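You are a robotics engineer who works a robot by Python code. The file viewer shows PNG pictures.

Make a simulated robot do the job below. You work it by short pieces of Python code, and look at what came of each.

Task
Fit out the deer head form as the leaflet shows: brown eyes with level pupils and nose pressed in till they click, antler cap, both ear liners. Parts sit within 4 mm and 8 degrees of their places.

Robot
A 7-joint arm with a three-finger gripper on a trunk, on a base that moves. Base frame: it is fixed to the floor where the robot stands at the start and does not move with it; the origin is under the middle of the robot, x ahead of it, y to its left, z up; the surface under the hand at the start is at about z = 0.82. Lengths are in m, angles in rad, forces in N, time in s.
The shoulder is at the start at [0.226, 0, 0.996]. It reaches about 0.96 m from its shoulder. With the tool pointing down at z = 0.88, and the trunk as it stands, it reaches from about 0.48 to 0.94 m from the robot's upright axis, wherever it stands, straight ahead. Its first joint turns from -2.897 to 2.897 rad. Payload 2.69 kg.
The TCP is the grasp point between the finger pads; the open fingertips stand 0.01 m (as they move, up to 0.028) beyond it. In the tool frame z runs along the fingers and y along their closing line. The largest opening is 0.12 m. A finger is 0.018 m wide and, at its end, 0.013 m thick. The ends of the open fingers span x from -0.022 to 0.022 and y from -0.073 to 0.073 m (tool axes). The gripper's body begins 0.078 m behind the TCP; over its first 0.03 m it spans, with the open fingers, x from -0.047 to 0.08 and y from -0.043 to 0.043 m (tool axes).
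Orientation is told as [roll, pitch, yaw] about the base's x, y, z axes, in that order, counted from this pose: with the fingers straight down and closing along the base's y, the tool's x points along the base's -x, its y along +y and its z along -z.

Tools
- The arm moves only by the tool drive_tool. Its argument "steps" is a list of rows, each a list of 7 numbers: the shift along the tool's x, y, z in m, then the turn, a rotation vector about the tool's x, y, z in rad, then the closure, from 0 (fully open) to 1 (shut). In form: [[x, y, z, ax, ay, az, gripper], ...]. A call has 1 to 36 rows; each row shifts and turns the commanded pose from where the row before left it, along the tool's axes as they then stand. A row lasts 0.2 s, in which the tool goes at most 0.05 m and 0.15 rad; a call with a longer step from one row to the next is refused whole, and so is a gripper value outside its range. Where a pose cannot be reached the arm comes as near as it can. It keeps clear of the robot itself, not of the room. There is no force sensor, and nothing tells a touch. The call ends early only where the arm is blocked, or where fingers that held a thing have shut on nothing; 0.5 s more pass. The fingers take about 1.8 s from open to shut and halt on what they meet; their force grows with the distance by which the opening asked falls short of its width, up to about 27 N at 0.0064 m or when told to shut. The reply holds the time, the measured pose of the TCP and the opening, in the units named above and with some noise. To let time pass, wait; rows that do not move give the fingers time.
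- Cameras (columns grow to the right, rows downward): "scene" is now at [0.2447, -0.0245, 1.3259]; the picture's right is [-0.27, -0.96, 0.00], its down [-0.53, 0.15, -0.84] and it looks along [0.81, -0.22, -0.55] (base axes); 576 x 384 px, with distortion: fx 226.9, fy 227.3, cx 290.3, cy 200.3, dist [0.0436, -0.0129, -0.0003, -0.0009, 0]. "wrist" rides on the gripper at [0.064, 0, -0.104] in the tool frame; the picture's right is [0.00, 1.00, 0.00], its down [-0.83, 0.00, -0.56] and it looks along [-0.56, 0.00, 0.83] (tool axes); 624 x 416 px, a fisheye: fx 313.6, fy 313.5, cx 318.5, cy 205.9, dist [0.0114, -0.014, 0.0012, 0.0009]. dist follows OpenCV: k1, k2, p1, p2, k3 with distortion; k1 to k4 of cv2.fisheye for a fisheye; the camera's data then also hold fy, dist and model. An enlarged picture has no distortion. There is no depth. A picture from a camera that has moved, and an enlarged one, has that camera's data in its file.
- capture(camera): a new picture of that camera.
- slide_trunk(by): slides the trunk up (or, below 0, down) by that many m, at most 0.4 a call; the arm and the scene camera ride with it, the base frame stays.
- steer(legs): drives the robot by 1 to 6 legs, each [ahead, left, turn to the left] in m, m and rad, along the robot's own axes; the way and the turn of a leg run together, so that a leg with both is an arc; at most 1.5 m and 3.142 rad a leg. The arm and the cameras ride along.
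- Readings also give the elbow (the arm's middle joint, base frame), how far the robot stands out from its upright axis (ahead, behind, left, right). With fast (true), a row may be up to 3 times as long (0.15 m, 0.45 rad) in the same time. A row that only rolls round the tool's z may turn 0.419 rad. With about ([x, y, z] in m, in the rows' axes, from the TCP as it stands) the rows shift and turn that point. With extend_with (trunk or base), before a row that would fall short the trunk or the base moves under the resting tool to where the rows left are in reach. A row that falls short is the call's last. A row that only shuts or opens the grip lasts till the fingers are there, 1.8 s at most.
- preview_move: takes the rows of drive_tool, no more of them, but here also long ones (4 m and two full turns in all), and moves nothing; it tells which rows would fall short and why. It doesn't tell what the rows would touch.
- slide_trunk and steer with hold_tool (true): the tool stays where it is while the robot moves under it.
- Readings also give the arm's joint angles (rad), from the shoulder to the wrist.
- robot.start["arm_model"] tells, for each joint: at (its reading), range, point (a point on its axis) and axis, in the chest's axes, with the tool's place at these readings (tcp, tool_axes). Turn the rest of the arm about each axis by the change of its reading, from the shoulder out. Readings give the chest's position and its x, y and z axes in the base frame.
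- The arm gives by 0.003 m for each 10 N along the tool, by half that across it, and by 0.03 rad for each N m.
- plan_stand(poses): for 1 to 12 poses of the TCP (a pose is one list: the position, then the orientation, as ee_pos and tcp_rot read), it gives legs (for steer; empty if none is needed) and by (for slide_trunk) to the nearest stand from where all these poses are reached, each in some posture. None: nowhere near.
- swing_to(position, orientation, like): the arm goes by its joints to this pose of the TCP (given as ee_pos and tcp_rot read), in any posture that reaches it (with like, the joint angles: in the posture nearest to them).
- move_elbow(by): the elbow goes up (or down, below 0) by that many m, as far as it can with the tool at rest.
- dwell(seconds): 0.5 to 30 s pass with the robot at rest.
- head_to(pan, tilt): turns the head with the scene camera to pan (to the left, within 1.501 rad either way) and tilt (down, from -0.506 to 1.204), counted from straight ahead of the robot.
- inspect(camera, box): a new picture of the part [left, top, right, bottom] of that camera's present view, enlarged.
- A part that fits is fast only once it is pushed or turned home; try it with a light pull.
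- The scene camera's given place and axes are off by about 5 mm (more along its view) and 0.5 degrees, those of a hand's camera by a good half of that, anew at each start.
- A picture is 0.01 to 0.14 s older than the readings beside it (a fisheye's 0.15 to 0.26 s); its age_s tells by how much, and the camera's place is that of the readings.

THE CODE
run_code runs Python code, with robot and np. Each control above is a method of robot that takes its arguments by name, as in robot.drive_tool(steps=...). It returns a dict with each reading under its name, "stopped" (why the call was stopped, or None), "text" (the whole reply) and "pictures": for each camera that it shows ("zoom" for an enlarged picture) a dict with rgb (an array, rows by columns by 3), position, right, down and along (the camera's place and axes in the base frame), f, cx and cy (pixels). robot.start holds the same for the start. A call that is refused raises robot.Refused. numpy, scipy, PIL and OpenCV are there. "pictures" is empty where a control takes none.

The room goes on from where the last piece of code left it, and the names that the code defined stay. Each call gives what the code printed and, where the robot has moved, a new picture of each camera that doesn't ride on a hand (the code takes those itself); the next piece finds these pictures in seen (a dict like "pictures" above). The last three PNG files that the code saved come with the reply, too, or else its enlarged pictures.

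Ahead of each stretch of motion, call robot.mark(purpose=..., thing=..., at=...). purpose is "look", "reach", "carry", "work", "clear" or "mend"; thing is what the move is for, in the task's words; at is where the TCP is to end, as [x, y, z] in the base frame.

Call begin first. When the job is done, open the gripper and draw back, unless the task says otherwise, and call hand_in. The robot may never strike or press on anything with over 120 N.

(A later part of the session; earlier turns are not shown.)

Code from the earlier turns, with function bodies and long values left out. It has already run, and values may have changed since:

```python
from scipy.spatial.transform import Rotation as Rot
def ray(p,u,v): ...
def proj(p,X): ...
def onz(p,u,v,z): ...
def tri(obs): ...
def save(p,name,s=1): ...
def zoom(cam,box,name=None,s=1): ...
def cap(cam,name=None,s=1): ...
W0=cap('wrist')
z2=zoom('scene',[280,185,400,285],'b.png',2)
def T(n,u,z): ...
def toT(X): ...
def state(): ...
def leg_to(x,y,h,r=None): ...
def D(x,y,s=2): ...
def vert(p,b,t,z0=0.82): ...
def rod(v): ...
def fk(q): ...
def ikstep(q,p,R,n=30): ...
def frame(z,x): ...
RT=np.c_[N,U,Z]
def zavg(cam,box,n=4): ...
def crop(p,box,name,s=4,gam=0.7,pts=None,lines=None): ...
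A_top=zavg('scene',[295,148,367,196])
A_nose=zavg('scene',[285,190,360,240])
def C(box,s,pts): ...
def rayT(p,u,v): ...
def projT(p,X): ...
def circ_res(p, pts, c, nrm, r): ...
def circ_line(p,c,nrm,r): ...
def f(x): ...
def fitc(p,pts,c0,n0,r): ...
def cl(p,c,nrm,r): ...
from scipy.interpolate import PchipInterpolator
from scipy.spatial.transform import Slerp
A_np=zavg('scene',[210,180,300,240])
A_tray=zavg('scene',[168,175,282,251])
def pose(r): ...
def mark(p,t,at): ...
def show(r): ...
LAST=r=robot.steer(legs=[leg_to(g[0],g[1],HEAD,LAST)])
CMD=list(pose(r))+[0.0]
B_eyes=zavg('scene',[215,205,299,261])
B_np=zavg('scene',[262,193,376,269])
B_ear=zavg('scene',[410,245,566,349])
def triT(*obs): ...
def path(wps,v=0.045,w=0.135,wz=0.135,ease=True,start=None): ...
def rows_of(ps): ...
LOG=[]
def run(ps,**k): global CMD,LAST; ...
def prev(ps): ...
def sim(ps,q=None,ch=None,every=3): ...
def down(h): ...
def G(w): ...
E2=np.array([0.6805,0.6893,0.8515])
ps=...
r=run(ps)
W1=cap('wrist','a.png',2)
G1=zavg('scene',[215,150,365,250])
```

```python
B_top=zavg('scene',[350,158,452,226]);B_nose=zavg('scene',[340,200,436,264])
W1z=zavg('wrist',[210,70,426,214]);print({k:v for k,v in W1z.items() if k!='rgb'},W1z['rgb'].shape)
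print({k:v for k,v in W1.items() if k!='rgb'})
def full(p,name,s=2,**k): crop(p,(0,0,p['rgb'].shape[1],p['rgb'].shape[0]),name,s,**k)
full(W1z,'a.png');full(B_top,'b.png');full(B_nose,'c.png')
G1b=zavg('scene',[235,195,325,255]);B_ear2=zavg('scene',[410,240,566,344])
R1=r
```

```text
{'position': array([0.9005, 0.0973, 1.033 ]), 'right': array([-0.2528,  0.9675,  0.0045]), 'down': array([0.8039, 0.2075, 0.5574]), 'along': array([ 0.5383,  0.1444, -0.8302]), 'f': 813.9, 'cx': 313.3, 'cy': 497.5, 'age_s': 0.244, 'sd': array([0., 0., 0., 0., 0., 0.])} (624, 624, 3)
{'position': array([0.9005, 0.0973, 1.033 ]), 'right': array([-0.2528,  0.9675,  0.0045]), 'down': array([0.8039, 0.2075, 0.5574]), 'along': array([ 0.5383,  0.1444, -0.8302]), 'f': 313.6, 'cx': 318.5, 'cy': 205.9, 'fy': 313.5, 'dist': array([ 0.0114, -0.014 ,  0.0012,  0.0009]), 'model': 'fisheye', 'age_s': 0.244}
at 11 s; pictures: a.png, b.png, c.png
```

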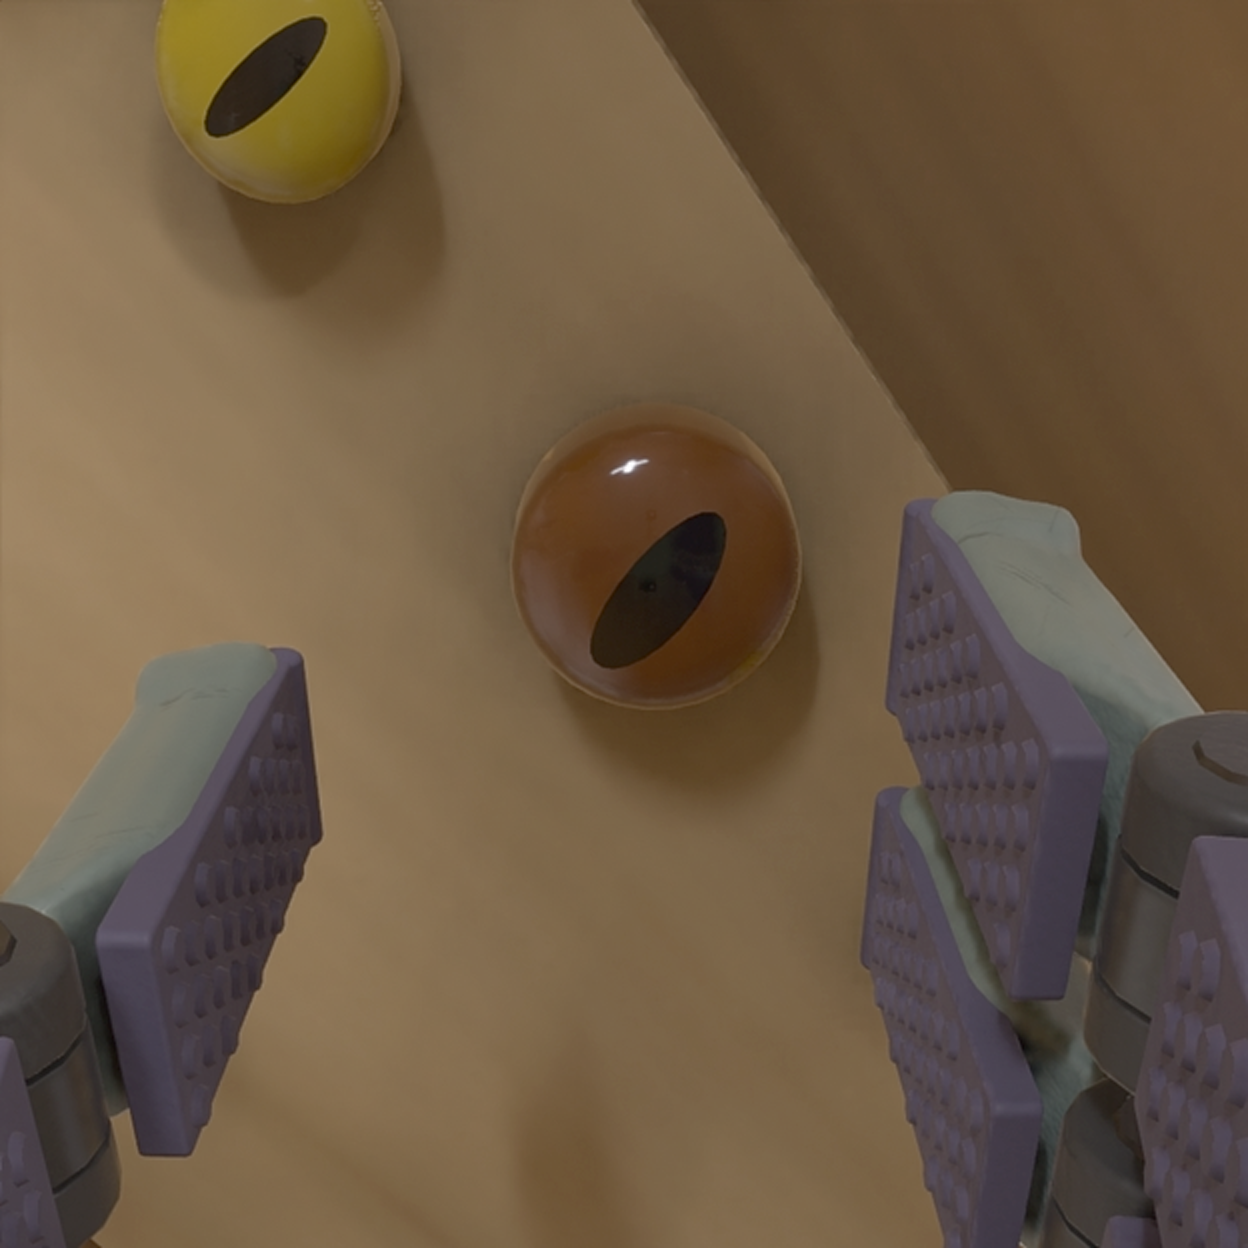

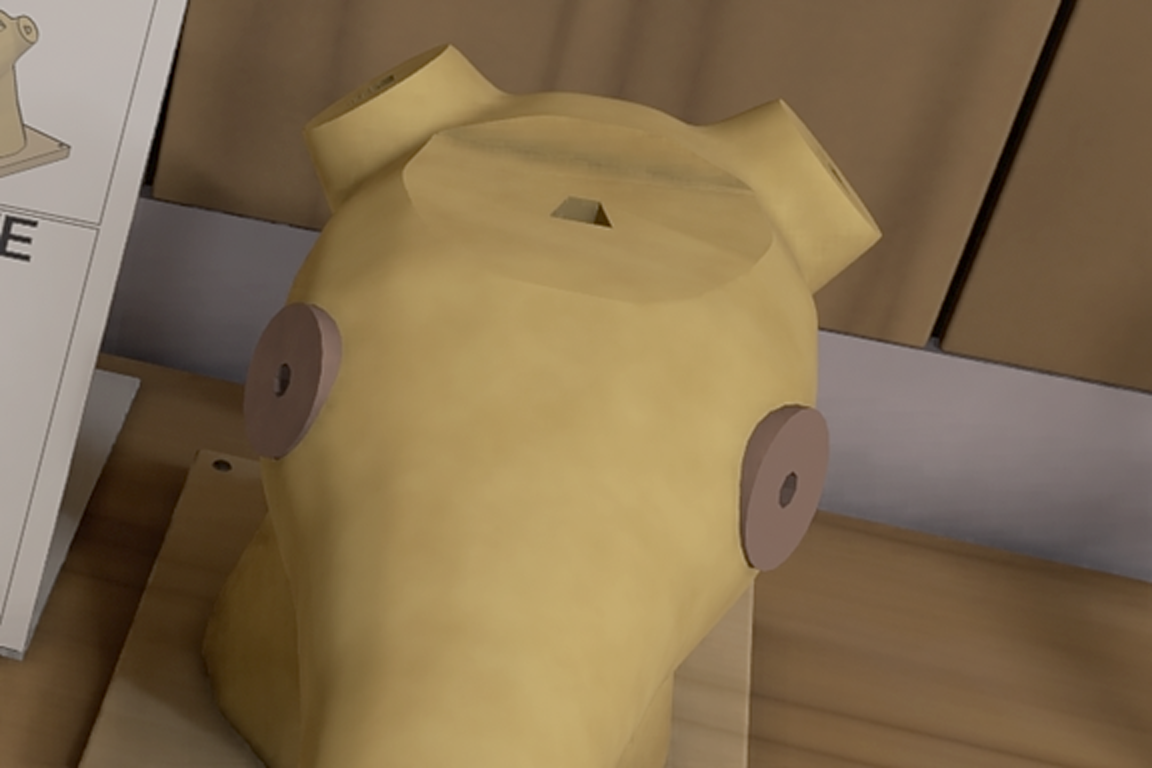

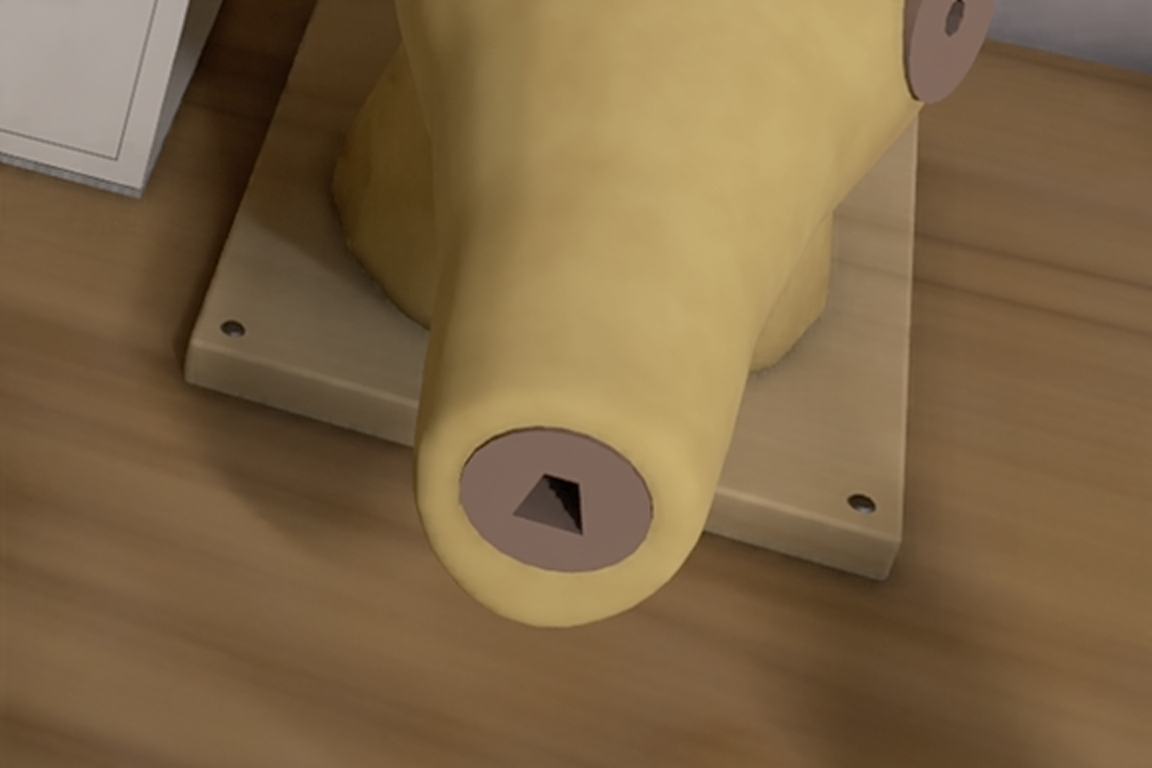

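```python
def camT(p): return toT(p['position']),np.c_[toT(p['right']),toT(p['down']),toT(p['along'])]
p1,Rr1=pose(R1);c,Rc=camT(W1z);print(Rr1.T@(c-p1),Rr1.T@Rc)
p0_,Rr0=pose(robot.start);c,Rc=camT(W0);print(Rr0.T@(c-p0_),Rr0.T@Rc)
def toolray(p,uv,pr):
    o,d=rayT(p,*D(*uv));return pr[1].T@(o-pr[0]),pr[1].T@d
for uv in [(302,652),(322,838),(906,502),(886,710),(878,792),(862,962)]:
    o,d=toolray(W1z,uv,(p1,Rr1));print(uv,1000*(o+d*(0.027-o[2])/d[2]))
for uv in [(148,940),(192,1152),(1052,762),(1010,994),(993,1108)]:
    o,d=toolray(W1z,uv,(p1,Rr1));print(uv,1000*(o+d*(-0.015-o[2])/d[2]))
for uv in [(598,664),(719,516),(658,590)]:
    print(toT(onz(W1z,*D(*uv),0.865)))
print('pupil',triT((W1z,(598,664)),(B_eyes,(796,446)),(A_np,(74,498))),triT((W1z,(719,516)),(B_eyes,(820,382)),(A_np,(110,451))))
print('screw',triT((W1,(118,161)),(A_np,(834,414)),(B_np,(734,364))),toT(onz(W1,*D(118,161),0.8517)))
X,e=triT((W1z,(302,652)),(G1,(532,567)));print('tip',Rr1.T@(X-p1),e)
X,e=triT((W1z,(906,502)),(G1,(423,628)));print('tip',Rr1.T@(X-p1),e)
for uv in [(357,238),(303,192),(315,315),(364,390)]:
    o,d=toolray(G1,uv,(p1,Rr1));print('body',1000*(o+d*(0.043-o[1])/d[1]))
print('eyeL',triT((A_top,(710,586)),(B_top,(788,488))),'eyeR',triT((A_top,(143.5,464.5)),(B_top,(282,379))))
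for a,b in [((466,254),(551,216)),((536,266),(612,228)),((538,236),(602,203)),((505,230),(571,197))]: print('top',triT((A_top,a),(B_top,b)))
for a,b in [((240,456),(513,514)),((308,476),(583,536)),((293,414),(579,483)),((260,405),(545,473))]: print('nose',triT((A_nose,a),(B_nose,b)))
print('scr',triT((A_nose,(881,510)),(B_nose,(861,503))),toT(onz(B_nose,*D(232,328),0.835)),toT(onz(B_nose,*D(861,503),0.835)))
print(camT(B_np),camT(B_top))
```

```text
[ 0.0643  0.0008 -0.1032] [[ 0.0056 -0.8314 -0.5556]
 [ 1.      0.0038  0.0042]
 [-0.0015 -0.5557  0.8313]]
[ 0.0625 -0.0005 -0.1038] [[ 0.0047 -0.8323 -0.5542]
 [ 1.      0.0037  0.0029]
 [-0.0004 -0.5542  0.8324]]
(302, 652) [ 11.9519 -26.1585  27.    ]
(322, 838) [ -5.7647 -26.2196  27.    ]
(906, 502) [24.8538 23.5021 27.    ]
(886, 710) [ 6.9312 23.5849 27.    ]
(878, 792) [-0.911  23.6109 27.    ]
(862, 962) [-18.8288  23.7258  27.    ]
(148, 940) [  9.4287 -29.3179 -15.    ]
(192, 1152) [ -7.9318 -28.9977 -15.    ]
(1052, 762) [ 22.1458  26.4251 -15.    ]
(1010, 994) [  5.5462  26.1871 -15.    ]
(993, 1108) [ -3.8244  26.3016 -15.    ]
[0.6871 0.6911 0.865 ]
[0.6671 0.6857 0.865 ]
[0.6769 0.6883 0.865 ]
pupil (array([0.6878, 0.6986, 0.8484]), array([0.0042, 0.0024, 0.0051])) (array([0.668 , 0.6765, 0.8862]), array([0.0049, 0.0025, 0.0064]))
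screw (array([0.8008, 0.5366, 0.8526]), array([0.0017, 0.0011, 0.0007])) [0.7994 0.537  0.8517]
tip [ 0.0138 -0.0255  0.0227] [0.0002 0.0002]
tip [0.0252 0.0234 0.0251] [0.0003 0.0003]
body [  40.0438   43.     -147.2616]
body [  -9.6844   43.     -140.1361]
body [ -8.8599  43.     -94.4323]
body [ 35.9201  43.     -90.4832]
eyeL (array([0.842 , 0.3342, 0.9928]), array([0., 0.])) eyeR (array([0.8423, 0.4491, 0.9924]), array([0., 0.]))
top (array([0.8811, 0.3984, 1.0318]), array([0.0001, 0.0001]))
top (array([0.8817, 0.3844, 1.0316]), array([0.0002, 0.0002]))
top (array([0.8927, 0.3876, 1.0328]), array([0.0004, 0.0004]))
top (array([0.894 , 0.3948, 1.0322]), array([0.0003, 0.0003]))
nose (array([0.701 , 0.3978, 0.9378]), array([0.0002, 0.0002]))
nose (array([0.7004, 0.3844, 0.938 ]), array([0.0004, 0.0004]))
nose (array([0.701 , 0.388 , 0.9504]), array([0.0003, 0.0003]))
nose (array([0.7012, 0.3944, 0.9502]), array([0.0003, 0.0003]))
scr (array([0.8681, 0.3119, 0.8341]), array([0.0002, 0.0002])) [0.8663 0.4718 0.835 ] [0.8665 0.3121 0.835 ]
(array([0.2374, 0.4198, 1.3259]), array([[ 0.4363, -0.4912,  0.7539],
       [-0.8998, -0.238 ,  0.3657],
       [-0.0003, -0.8379, -0.5458]])) (array([0.2374, 0.4205, 1.3257]), array([[ 0.4365, -0.4913,  0.7538],
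       [-0.8997, -0.2384,  0.3657],
       [ 0.0001, -0.8377, -0.5461]]))
at 11 s; pictures: none, as the robot has not moved
```

```python
CAMS=[]
def addcam(r,p):
    P,R=pose(r);c,Rc=camT(p);CAMS.append((R.T@(c-P),R.T@Rc))
addcam(robot.start,W0);addcam(R1,W1z)
def camnom(): return np.mean([c for c,_ in CAMS],0),Rot.from_matrix([R for _,R in CAMS]).mean().as_matrix()
CP=np.array([0.0613,0.0021,-0.1032]);CR=Rot.from_matrix(CAMS[1][1]).as_matrix()
def est(r,p):
    P,R=pose(r);c,Rc=camT(p);cn,Rn=camnom()
    R2=Rot.from_matrix(Rc@Rn.T);Rm=Rot.concatenate([Rot.from_matrix(R),R2]).mean([1,2]).as_matrix()
    return (P+(c-Rm@cn))/2,Rm
def wshot(box=None,n=4):
    """wrist picture; camera data replaced by tool-frame ones; pose of the tool kept under 'pose'"""
    p=zavg('wrist',box,n) if box is not None else dict(cap('wrist'))
    return totool(p,LAST)
def totool(p,r):
    p=dict(p)
    if not r.get('_added'): addcam(r,p);r['_added']=True
    p['pose']=est(r,p);p['cmd']=list(CMD);p['raw']=camT(p);p['ee']=pose(r)
    p.update(position=CP,right=CR[:,0],down=CR[:,1],along=CR[:,2]);return p
R1['_added']=True
W1t=totool(W1z,R1);print(W1t['pose'])
def world(p,ps=None):
    P,R=ps or p['pose'];q=dict(p);q.update(position=RT@(P+R@CP),right=RT@R@CR[:,0],down=RT@R@CR[:,1],along=RT@R@CR[:,2]);return q
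def sync(p,a=1.0):
    P,R=p['pose'];CMD[0]=CMD[0]+a*(P-CMD[0]);CMD[1]=CMD[1]@rod(a*Rot.from_matrix(CMD[1].T@R).as_rotvec())
sync(W1t)
e=toT(onz(world(W1t),*D(658.5,590),0.8655));print(e)
r=run(path([([e[0],e[1],0.897],down(-127),G(0.05))],v=0.02))
W2=wshot([210,100,426,316]);full(W2,'a.png');print(W2['pose'])
G2=zavg('scene',[235,195,325,255]);full(G2,'b.png')
```

```text
(array([0.6825, 0.6882, 0.9298]), array([[-0.6034, -0.7974, -0.0011],
       [-0.7974,  0.6034,  0.0041],
       [-0.0026,  0.0034, -1.    ]]))
[0.6769 0.6912 0.8655]
t 11.6 stop None p [0.6768 0.6915 0.8971] x [-0.6021 -0.7984  0.002 ] z [ 0.0012 -0.0034 -1.    ] w 0.0497
 q [-1.398, 1.794, 1.447, 1.545, 1.347, 1.693, 2.046] elbow [0.319  0.7198 1.0784] trunk [-0.573, 0.04]
 err tool mm [-0.1165  0.2486 -0.1   ] rot mrad [2.9997 2.0005 0.3112]
(array([0.6761, 0.6913, 0.897 ]), array([[-0.6023, -0.7982,  0.0026],
       [-0.7982,  0.6023, -0.0037],
       [ 0.0014, -0.0043, -1.    ]]))
at 12 s; pictures: scene, a.png, b.png
```

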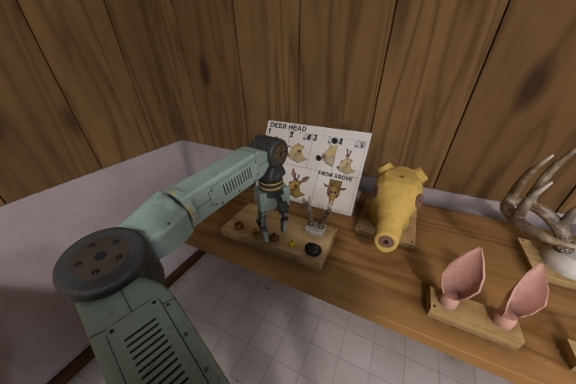

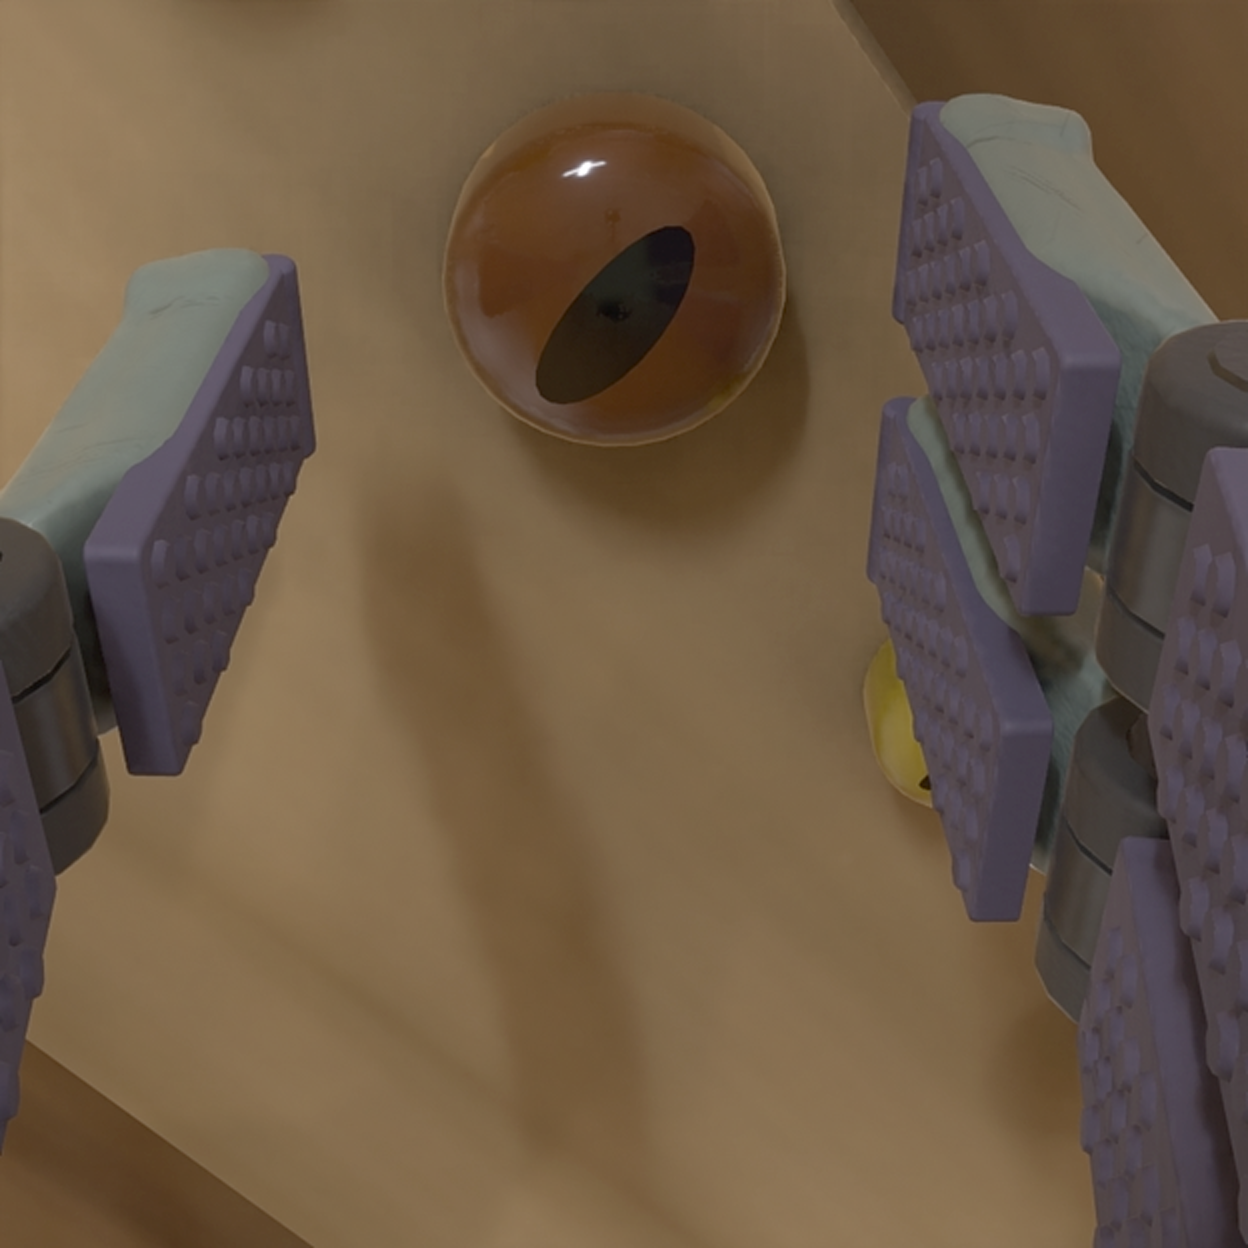

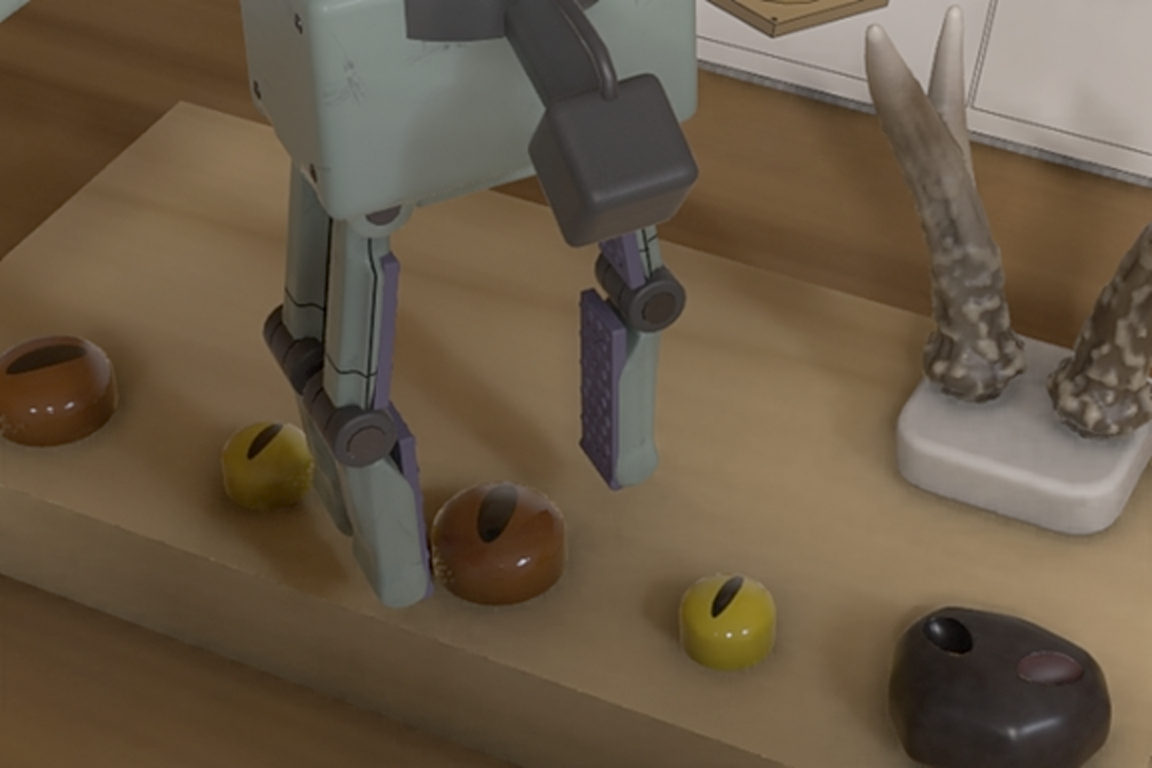

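```python
from scipy.ndimage import map_coordinates, gaussian_filter, label, binary_fill_holes
def pupil(p,uv,thr=0.5):
    a=p['rgb'].astype(float);s=gaussian_filter(a[...,0]-a[...,1],0.6)
    x,y=[int(round(v)) for v in D(*uv)]
    win=s[max(0,y-45):y+45,max(0,x-45):x+45];lo=np.median(s[y-4:y+5,x-4:x+5]);hi=np.percentile(win,60)
    lab,_=label(s<lo+thr*(hi-lo));m=binary_fill_holes(lab==lab[y,x]);ys,xs=np.nonzero(m)
    return np.c_[xs,ys]
def onplane_t(p,px,z):
    px=np.atleast_2d(px);d=np.c_[(px[:,0]-p['cx'])/p['f'],(px[:,1]-p['cy'])/p['f'],np.ones(len(px))]@CR.T
    return CP+d*((z-CP[2])/d[:,2])[:,None]
def pupstat(p,uv,z):
    X=onplane_t(p,pupil(p,uv),z);c=X.mean(0);w,V=np.linalg.eigh(np.cov(X[:,:2].T));v=V[:,1]*np.sign(V[0,1])
    return c,4*np.sqrt(w),np.degrees(np.arctan2(v[1],v[0]))
for zt in (0.863,0.865,0.867,0.869):
    for p,uv in ((W1t,(658,590)),(W2,(615,315))):
        c,ax,an=pupstat(p,uv,p['pose'][0][2]-zt);print(zt,c*1000,ax*1000,round(an,1),p['pose'][0]+p['pose'][1]@c)
for p,l,rr in ((W1t,(510.5,562),(802,562)),(W2,(443,275),(786,275))):
    for zt in (0.858,0.860,0.862):
        X=onplane_t(p,[D(*l),D(*rr)],p['pose'][0][2]-zt);print(zt,X.mean(0)*1000,np.linalg.norm(X[0]-X[1])*1000)
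for uv,X in (((615,489),[0.009,-0.025,0.027]),((582,449),[-0.009,-0.025,0.027]),((432,593),[0.022,0.025,0.027])):
    print(uv,projT(G2,W2['pose'][0]+W2['pose'][1]@X)*2+0.5)
print(triT((G2,(497,512)),(world(W2),(615,315))))
```

```text
0.863 [ 0.034   6.174  66.7692] [ 8.3092 20.9356] 37.4 [0.6774 0.6922 0.863 ]
0.863 [ 0.9151  1.7097 33.9699] [ 8.0862 20.2424] 37.2 [0.6743 0.6915 0.863 ]
0.865 [ 0.7549  6.126  64.7692] [ 8.2114 20.6892] 37.4 [0.677  0.6916 0.865 ]
0.865 [ 1.7955  1.7154 31.9699] [ 7.9683 19.9472] 37.2 [0.6737 0.6908 0.865 ]
0.867 [ 1.4758  6.0781 62.7692] [ 8.1137 20.4429] 37.4 [0.6767 0.691  0.867 ]
0.867 [ 2.676   1.7211 29.9699] [ 7.8504 19.6521] 37.2 [0.6732 0.6901 0.867 ]
0.869 [ 2.1967  6.0302 60.7692] [ 8.0159 20.1965] 37.4 [0.6763 0.6904 0.869 ]
0.869 [ 3.5564  1.7268 27.9699] [ 7.7325 19.357 ] 37.2 [0.6726 0.6894 0.869 ]
0.858 [ 1.5936  5.8876 71.7692] 31.99462727719727
0.86 [ 2.2761  5.8443 69.7692] 31.628910108300012
0.862 [ 2.9586  5.801  67.7692] 31.263192939402746
0.858 [ 2.7633  1.4593 38.9699] 31.000992661241572
0.86 [ 3.5868  1.4684 36.9699] 30.56488090706984
0.862 [ 4.4102  1.4774 34.9699] 30.128769152898094
(615, 489) [[597.3153 495.8519]]
(582, 449) [[565.1005 451.0125]]
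(432, 593) [[420.2841 598.9738]]
(array([0.6716, 0.6863, 0.874 ]), array([0.0012, 0.0012]))
at 12 s; pictures: none, as the robot has not moved
```

```python
W3=wshot([210,100,426,316]);print(W3['pose'],W3['raw'],W2['raw'],W2['age_s'],W3['age_s'],W2['sd'])
print(pupstat(W2,(615,315),0.032),pupstat(W3,(615,315),0.032))
G3=zavg('scene',[235,195,325,255]);print(np.abs(G3['rgb'].astype(float)-G2['rgb']).mean(),camT(G3))
full(W3,'a.png')
```

```text
(array([0.6761, 0.6913, 0.897 ]), array([[-0.6023, -0.7982,  0.0026],
       [-0.7982,  0.6023, -0.0037],
       [ 0.0014, -0.0043, -1.    ]])) (array([0.6361, 0.6408, 1.0003]), array([[-0.801 ,  0.4959,  0.3352],
       [ 0.5986,  0.6683,  0.4417],
       [-0.0049,  0.5544, -0.8322]])) (array([0.6361, 0.6408, 1.0003]), array([[-0.801 ,  0.4959,  0.3352],
       [ 0.5986,  0.6683,  0.4417],
       [-0.0049,  0.5544, -0.8322]])) 0.259 0.259 [0. 0. 0. 0. 0. 0.]
(array([0.0018, 0.0017, 0.032 ]), array([0.008, 0.02 ]), np.float64(37.18396302929353)) (array([0.0018, 0.0017, 0.032 ]), array([0.008 , 0.0199]), np.float64(37.08925579770137))
0.4264850380979938 (array([0.2374, 0.4204, 1.3258]), array([[ 0.4364, -0.4912,  0.7538],
       [-0.8998, -0.2383,  0.3657],
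       [ 0.    , -0.8378, -0.546 ]]))
at 12 s; pictures: a.png
```

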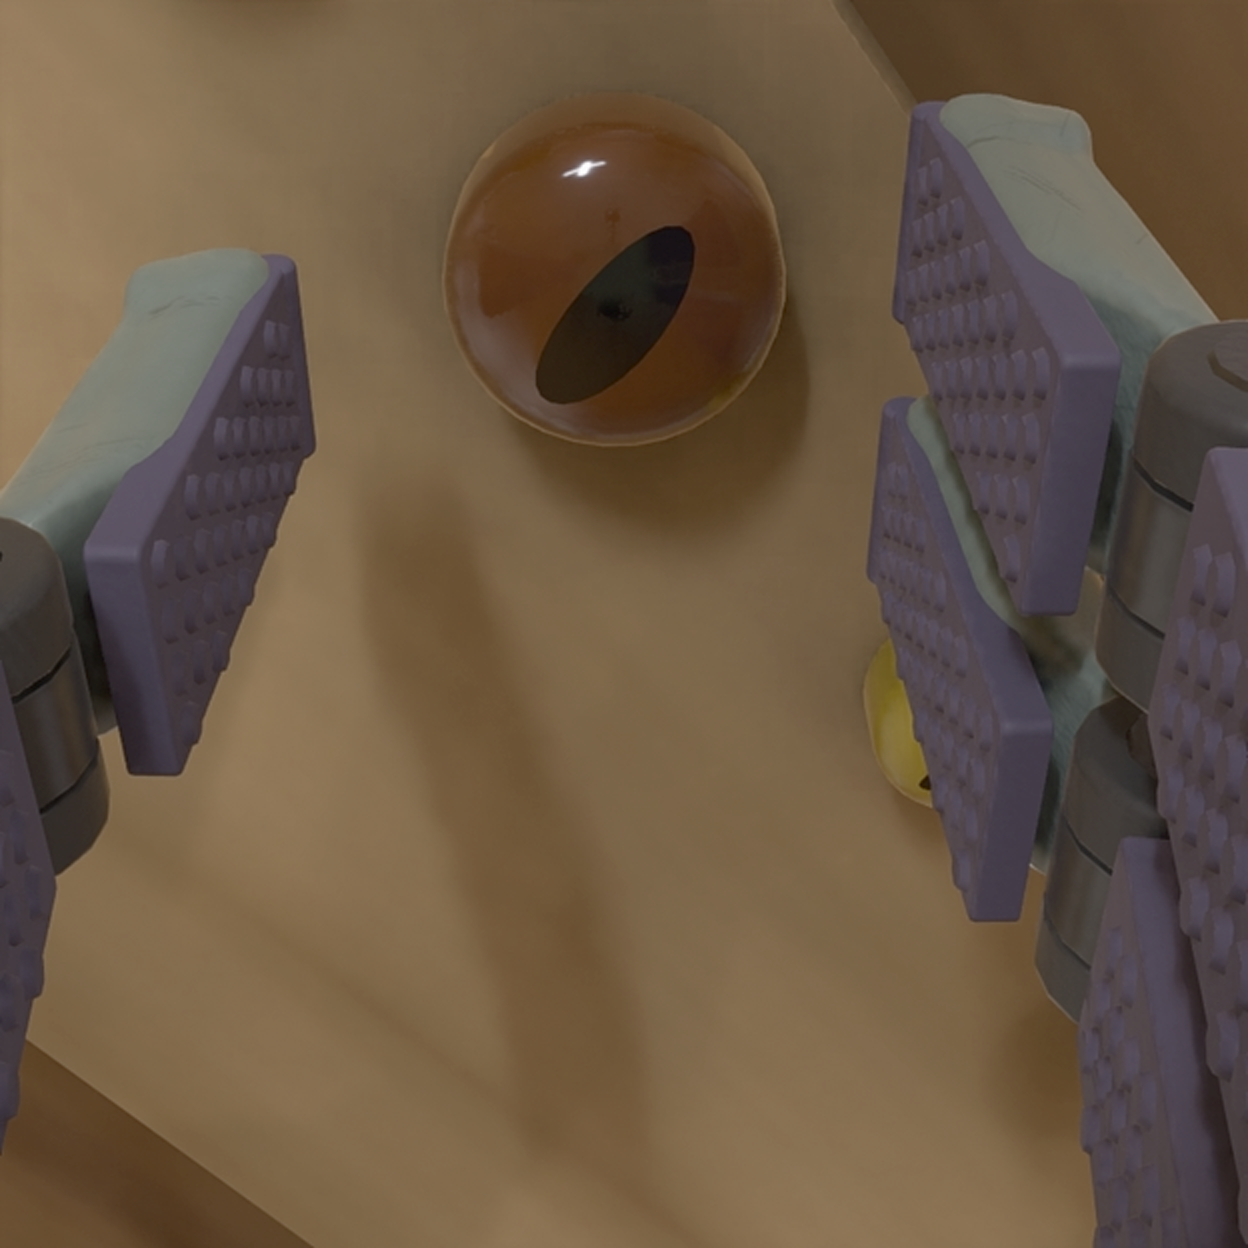

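```python
LAST=r=robot.dwell(seconds=0.5);show(r)
W3=wshot([210,100,426,316]);print(W3['pose'])
for zt in (0.863,0.865,0.867):
    c,ax,an=pupstat(W3,(605,340),W3['pose'][0][2]-zt);print(zt,c*1000,ax*1000,round(an,1),W3['pose'][0]+W3['pose'][1]@c)
G3=zavg('scene',[235,195,325,255])
full(W3,'a.png');full(G3,'b.png',pts=np.vstack([projT(G3,W3['pose'][0]+W3['pose'][1]@X) for X in ([0.009,-0.025,0.027],[-0.009,-0.025,0.027],[0.022,0.025,0.027])]))
```

```text
t 12.1 stop None p [0.6773 0.6913 0.8972] x [-0.6021 -0.7984  0.002 ] z [ 0.0012 -0.0034 -1.    ] w 0.0498
 q [-1.396, 1.794, 1.449, 1.543, 1.347, 1.695, 2.046] elbow [0.319  0.7198 1.0784] trunk [-0.573, 0.04]
(array([0.6767, 0.6912, 0.8971]), array([[-0.6024, -0.7982,  0.0019],
       [-0.7982,  0.6024, -0.0036],
       [ 0.0018, -0.0037, -1.    ]]))
0.863 [-1.062   0.7869 34.0569] [ 8.3452 20.9216] 37.2 [0.6768 0.6924 0.863 ]
0.865 [-0.1533  0.806  32.0569] [ 8.2236 20.6167] 37.2 [0.6762 0.6917 0.865 ]
0.867 [ 0.7554  0.8251 30.0569] [ 8.102  20.3119] 37.2 [0.6757 0.691  0.867 ]
at 12 s; pictures: scene, a.png, b.png
```

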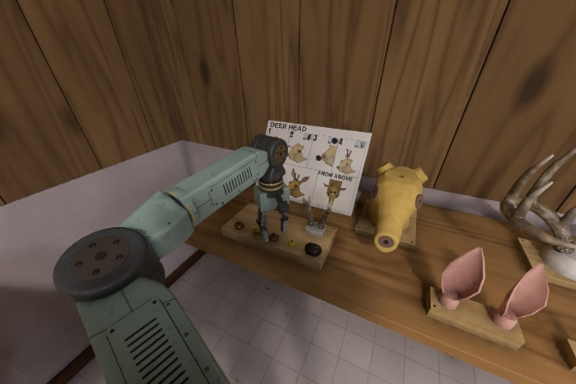

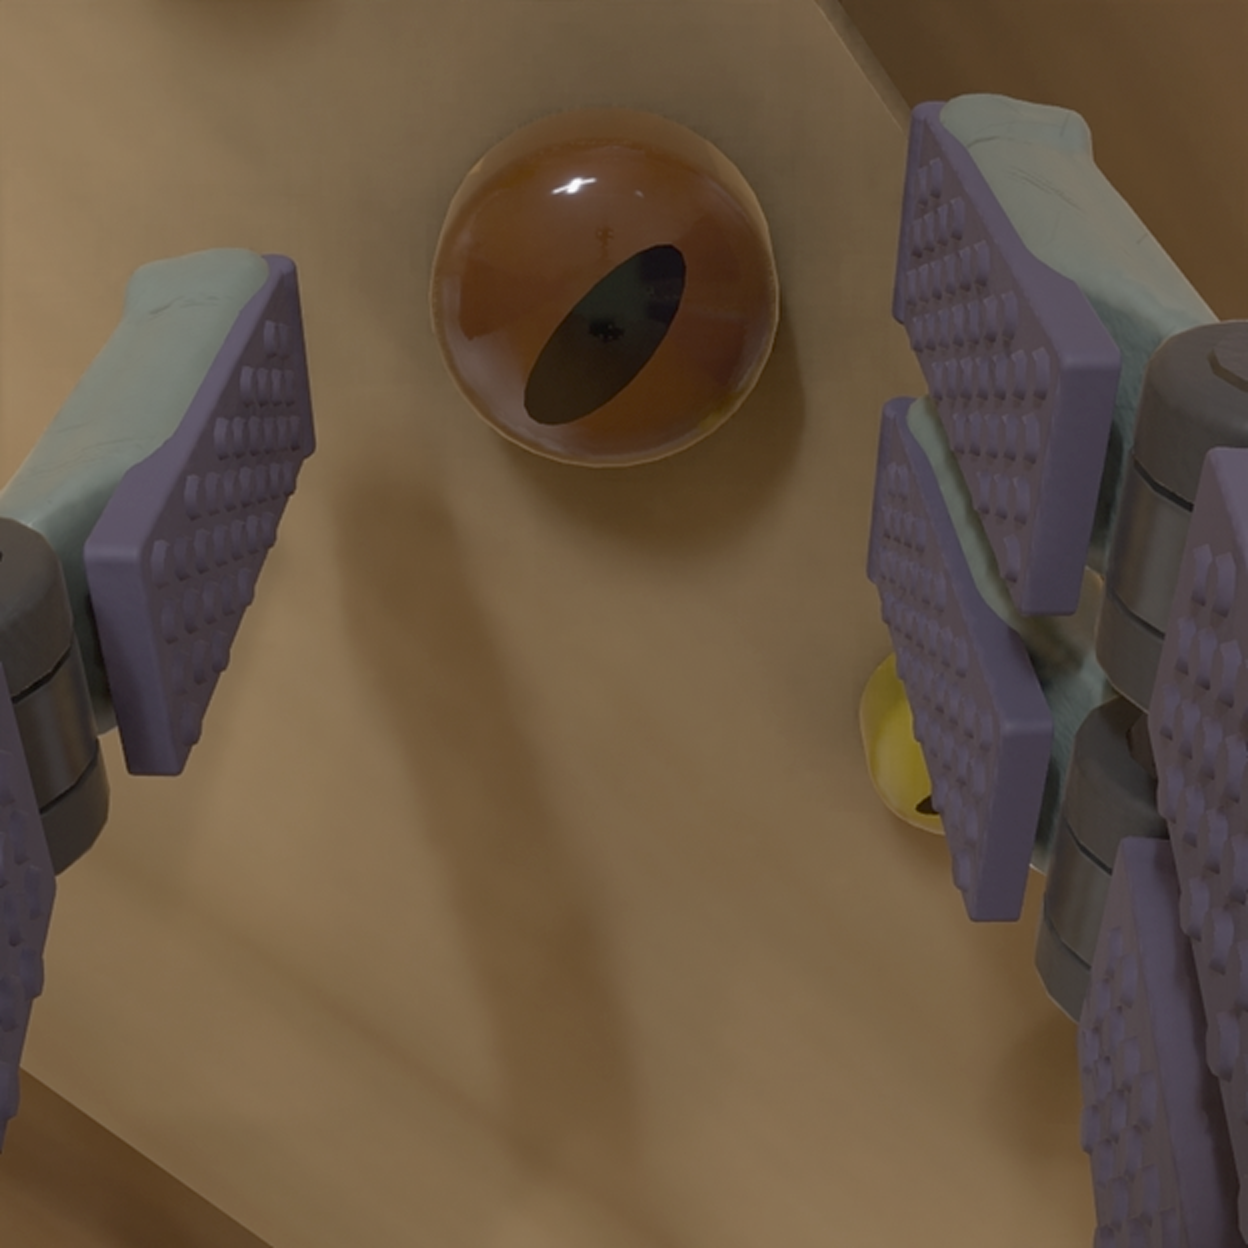

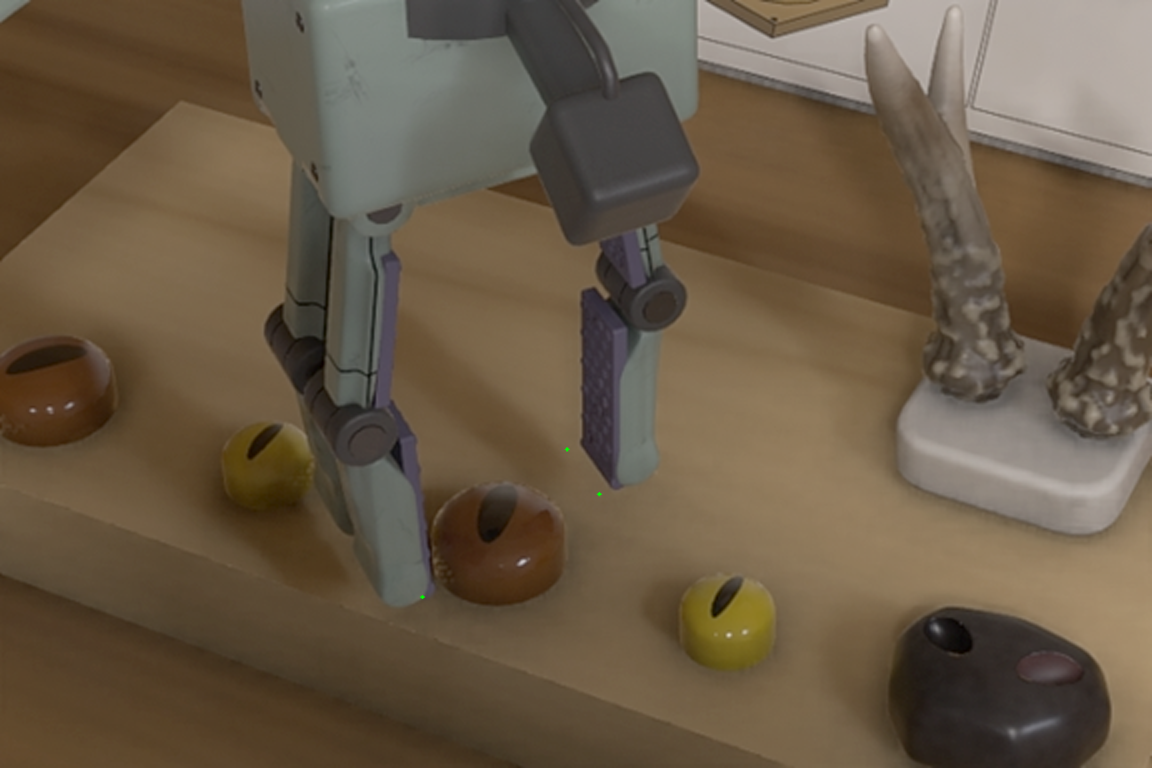

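```python
print(triT((G3,(497-14,512+5.5)),(world(W3),(605,335))))
for zt in (0.855,0.857,0.859):
    X=onplane_t(W3,[D(430,293),D(779.5,293)],W3['pose'][0][2]-zt);print(zt,X.mean(0)*1000,np.linalg.norm(X[0]-X[1])*1000)
for zt in (0.848,0.850,0.852): print(zt,onplane_t(W3,[D(605,108)],W3['pose'][0][2]-zt)*1000)
c0=np.array([0.6765,0.692,0.85])
ls=[circ_line(G3,c0+[0,0,k],[0,0,1],0.016)+[7,-2.75] for k in (0,0.009)]
crop(G3,(190,215,310,325),'a.png',8,lines=ls)
crop(W3,(195,35,415,255),'b.png',4,lines=[circ_line(world(W3),c0+[0,0,k],[0,0,1],0.016) for k in (0,0.009)])
```

```text
(array([0.6758, 0.6911, 0.8665]), array([0.0002, 0.0002]))
0.855 [-0.2857  0.5416 42.0569] 32.48031512953016
0.857 [ 0.5622  0.5631 40.0569] 32.03310308843977
0.859 [ 1.4102  0.5845 38.0569] 31.585891047349392
0.848 [[14.7885  0.5232 49.0569]]
0.85 [[15.3994  0.5439 47.0569]]
0.852 [[16.0104  0.5646 45.0569]]
at 12 s; pictures: a.png, b.png
```

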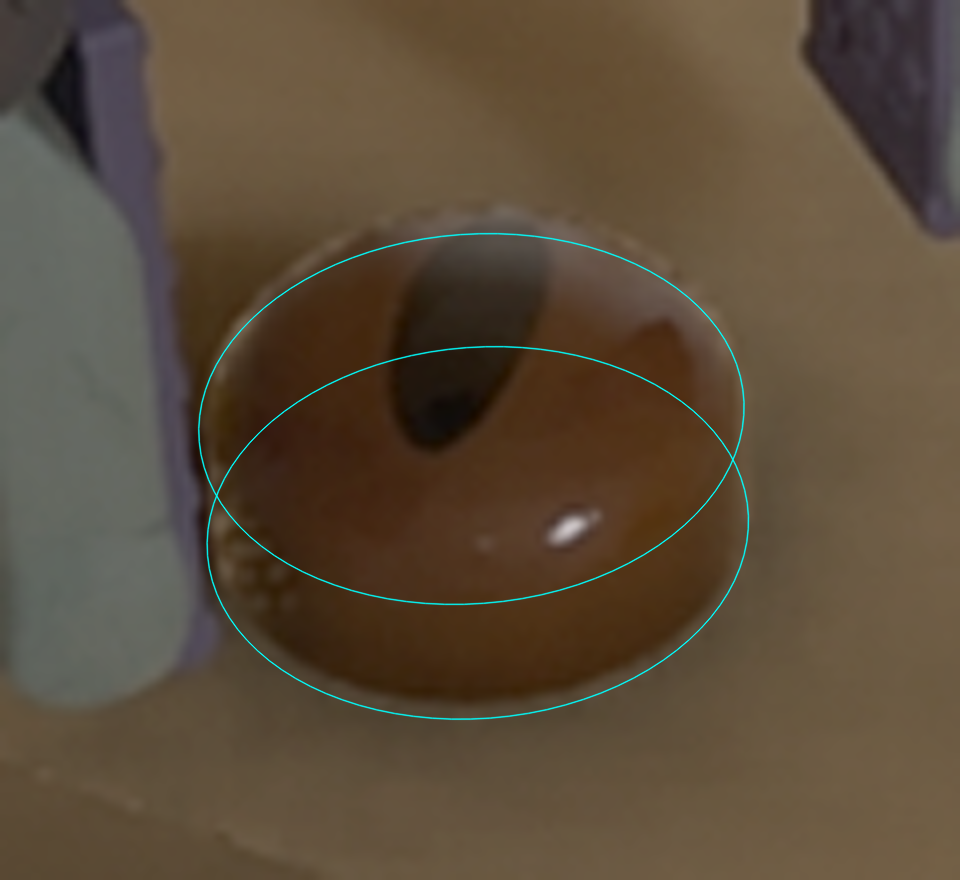

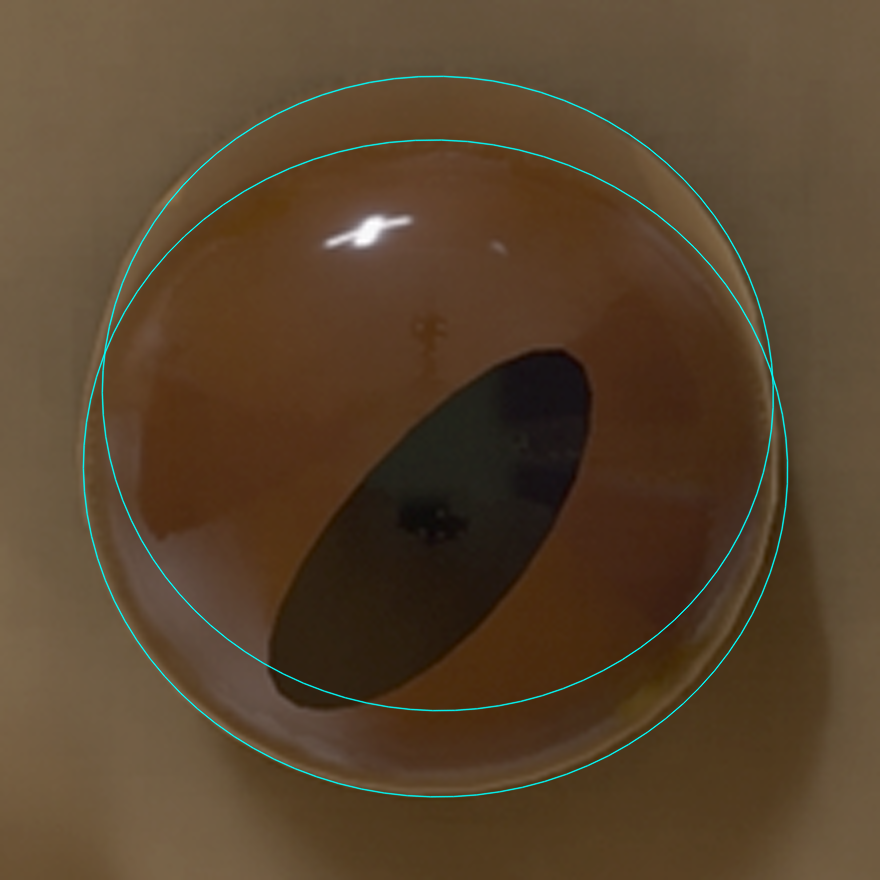

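```python
def hold(ps,n=1): return ps+[ps[-1]]*n
sync(W3,0.6)
Rg=down(-127);pg=np.array([0.6762,0.6914,0.8805])
r=run(hold(path([(pg,Rg,G(0.042))],v=0.01))+[[pg,Rg,G(0.02)]])
W4=wshot([210,110,426,326]);print(pupstat(W4,(605,380),0.0155))
full(W4,'a.png')
G4=zavg('scene',[235,195,325,255]);full(G4,'b.png')
```

```text
t 13.5 stop None p [0.6755 0.6927 0.88  ] x [-0.6021 -0.7984  0.002 ] z [ 0.0012 -0.0034 -1.    ] w 0.0305
 q [-1.401, 1.773, 1.468, 1.559, 1.367, 1.672, 2.04] elbow [0.3183 0.7213 1.0695] trunk [-0.573, 0.04]
 err tool mm [-0.662   1.3547  0.5   ] rot mrad [2.9997 2.0005 0.3112]
(array([0.0001, 0.0005, 0.0155]), array([0.0082, 0.0205]), np.float64(37.11514505467121))
at 14 s; pictures: scene, a.png, b.png
```

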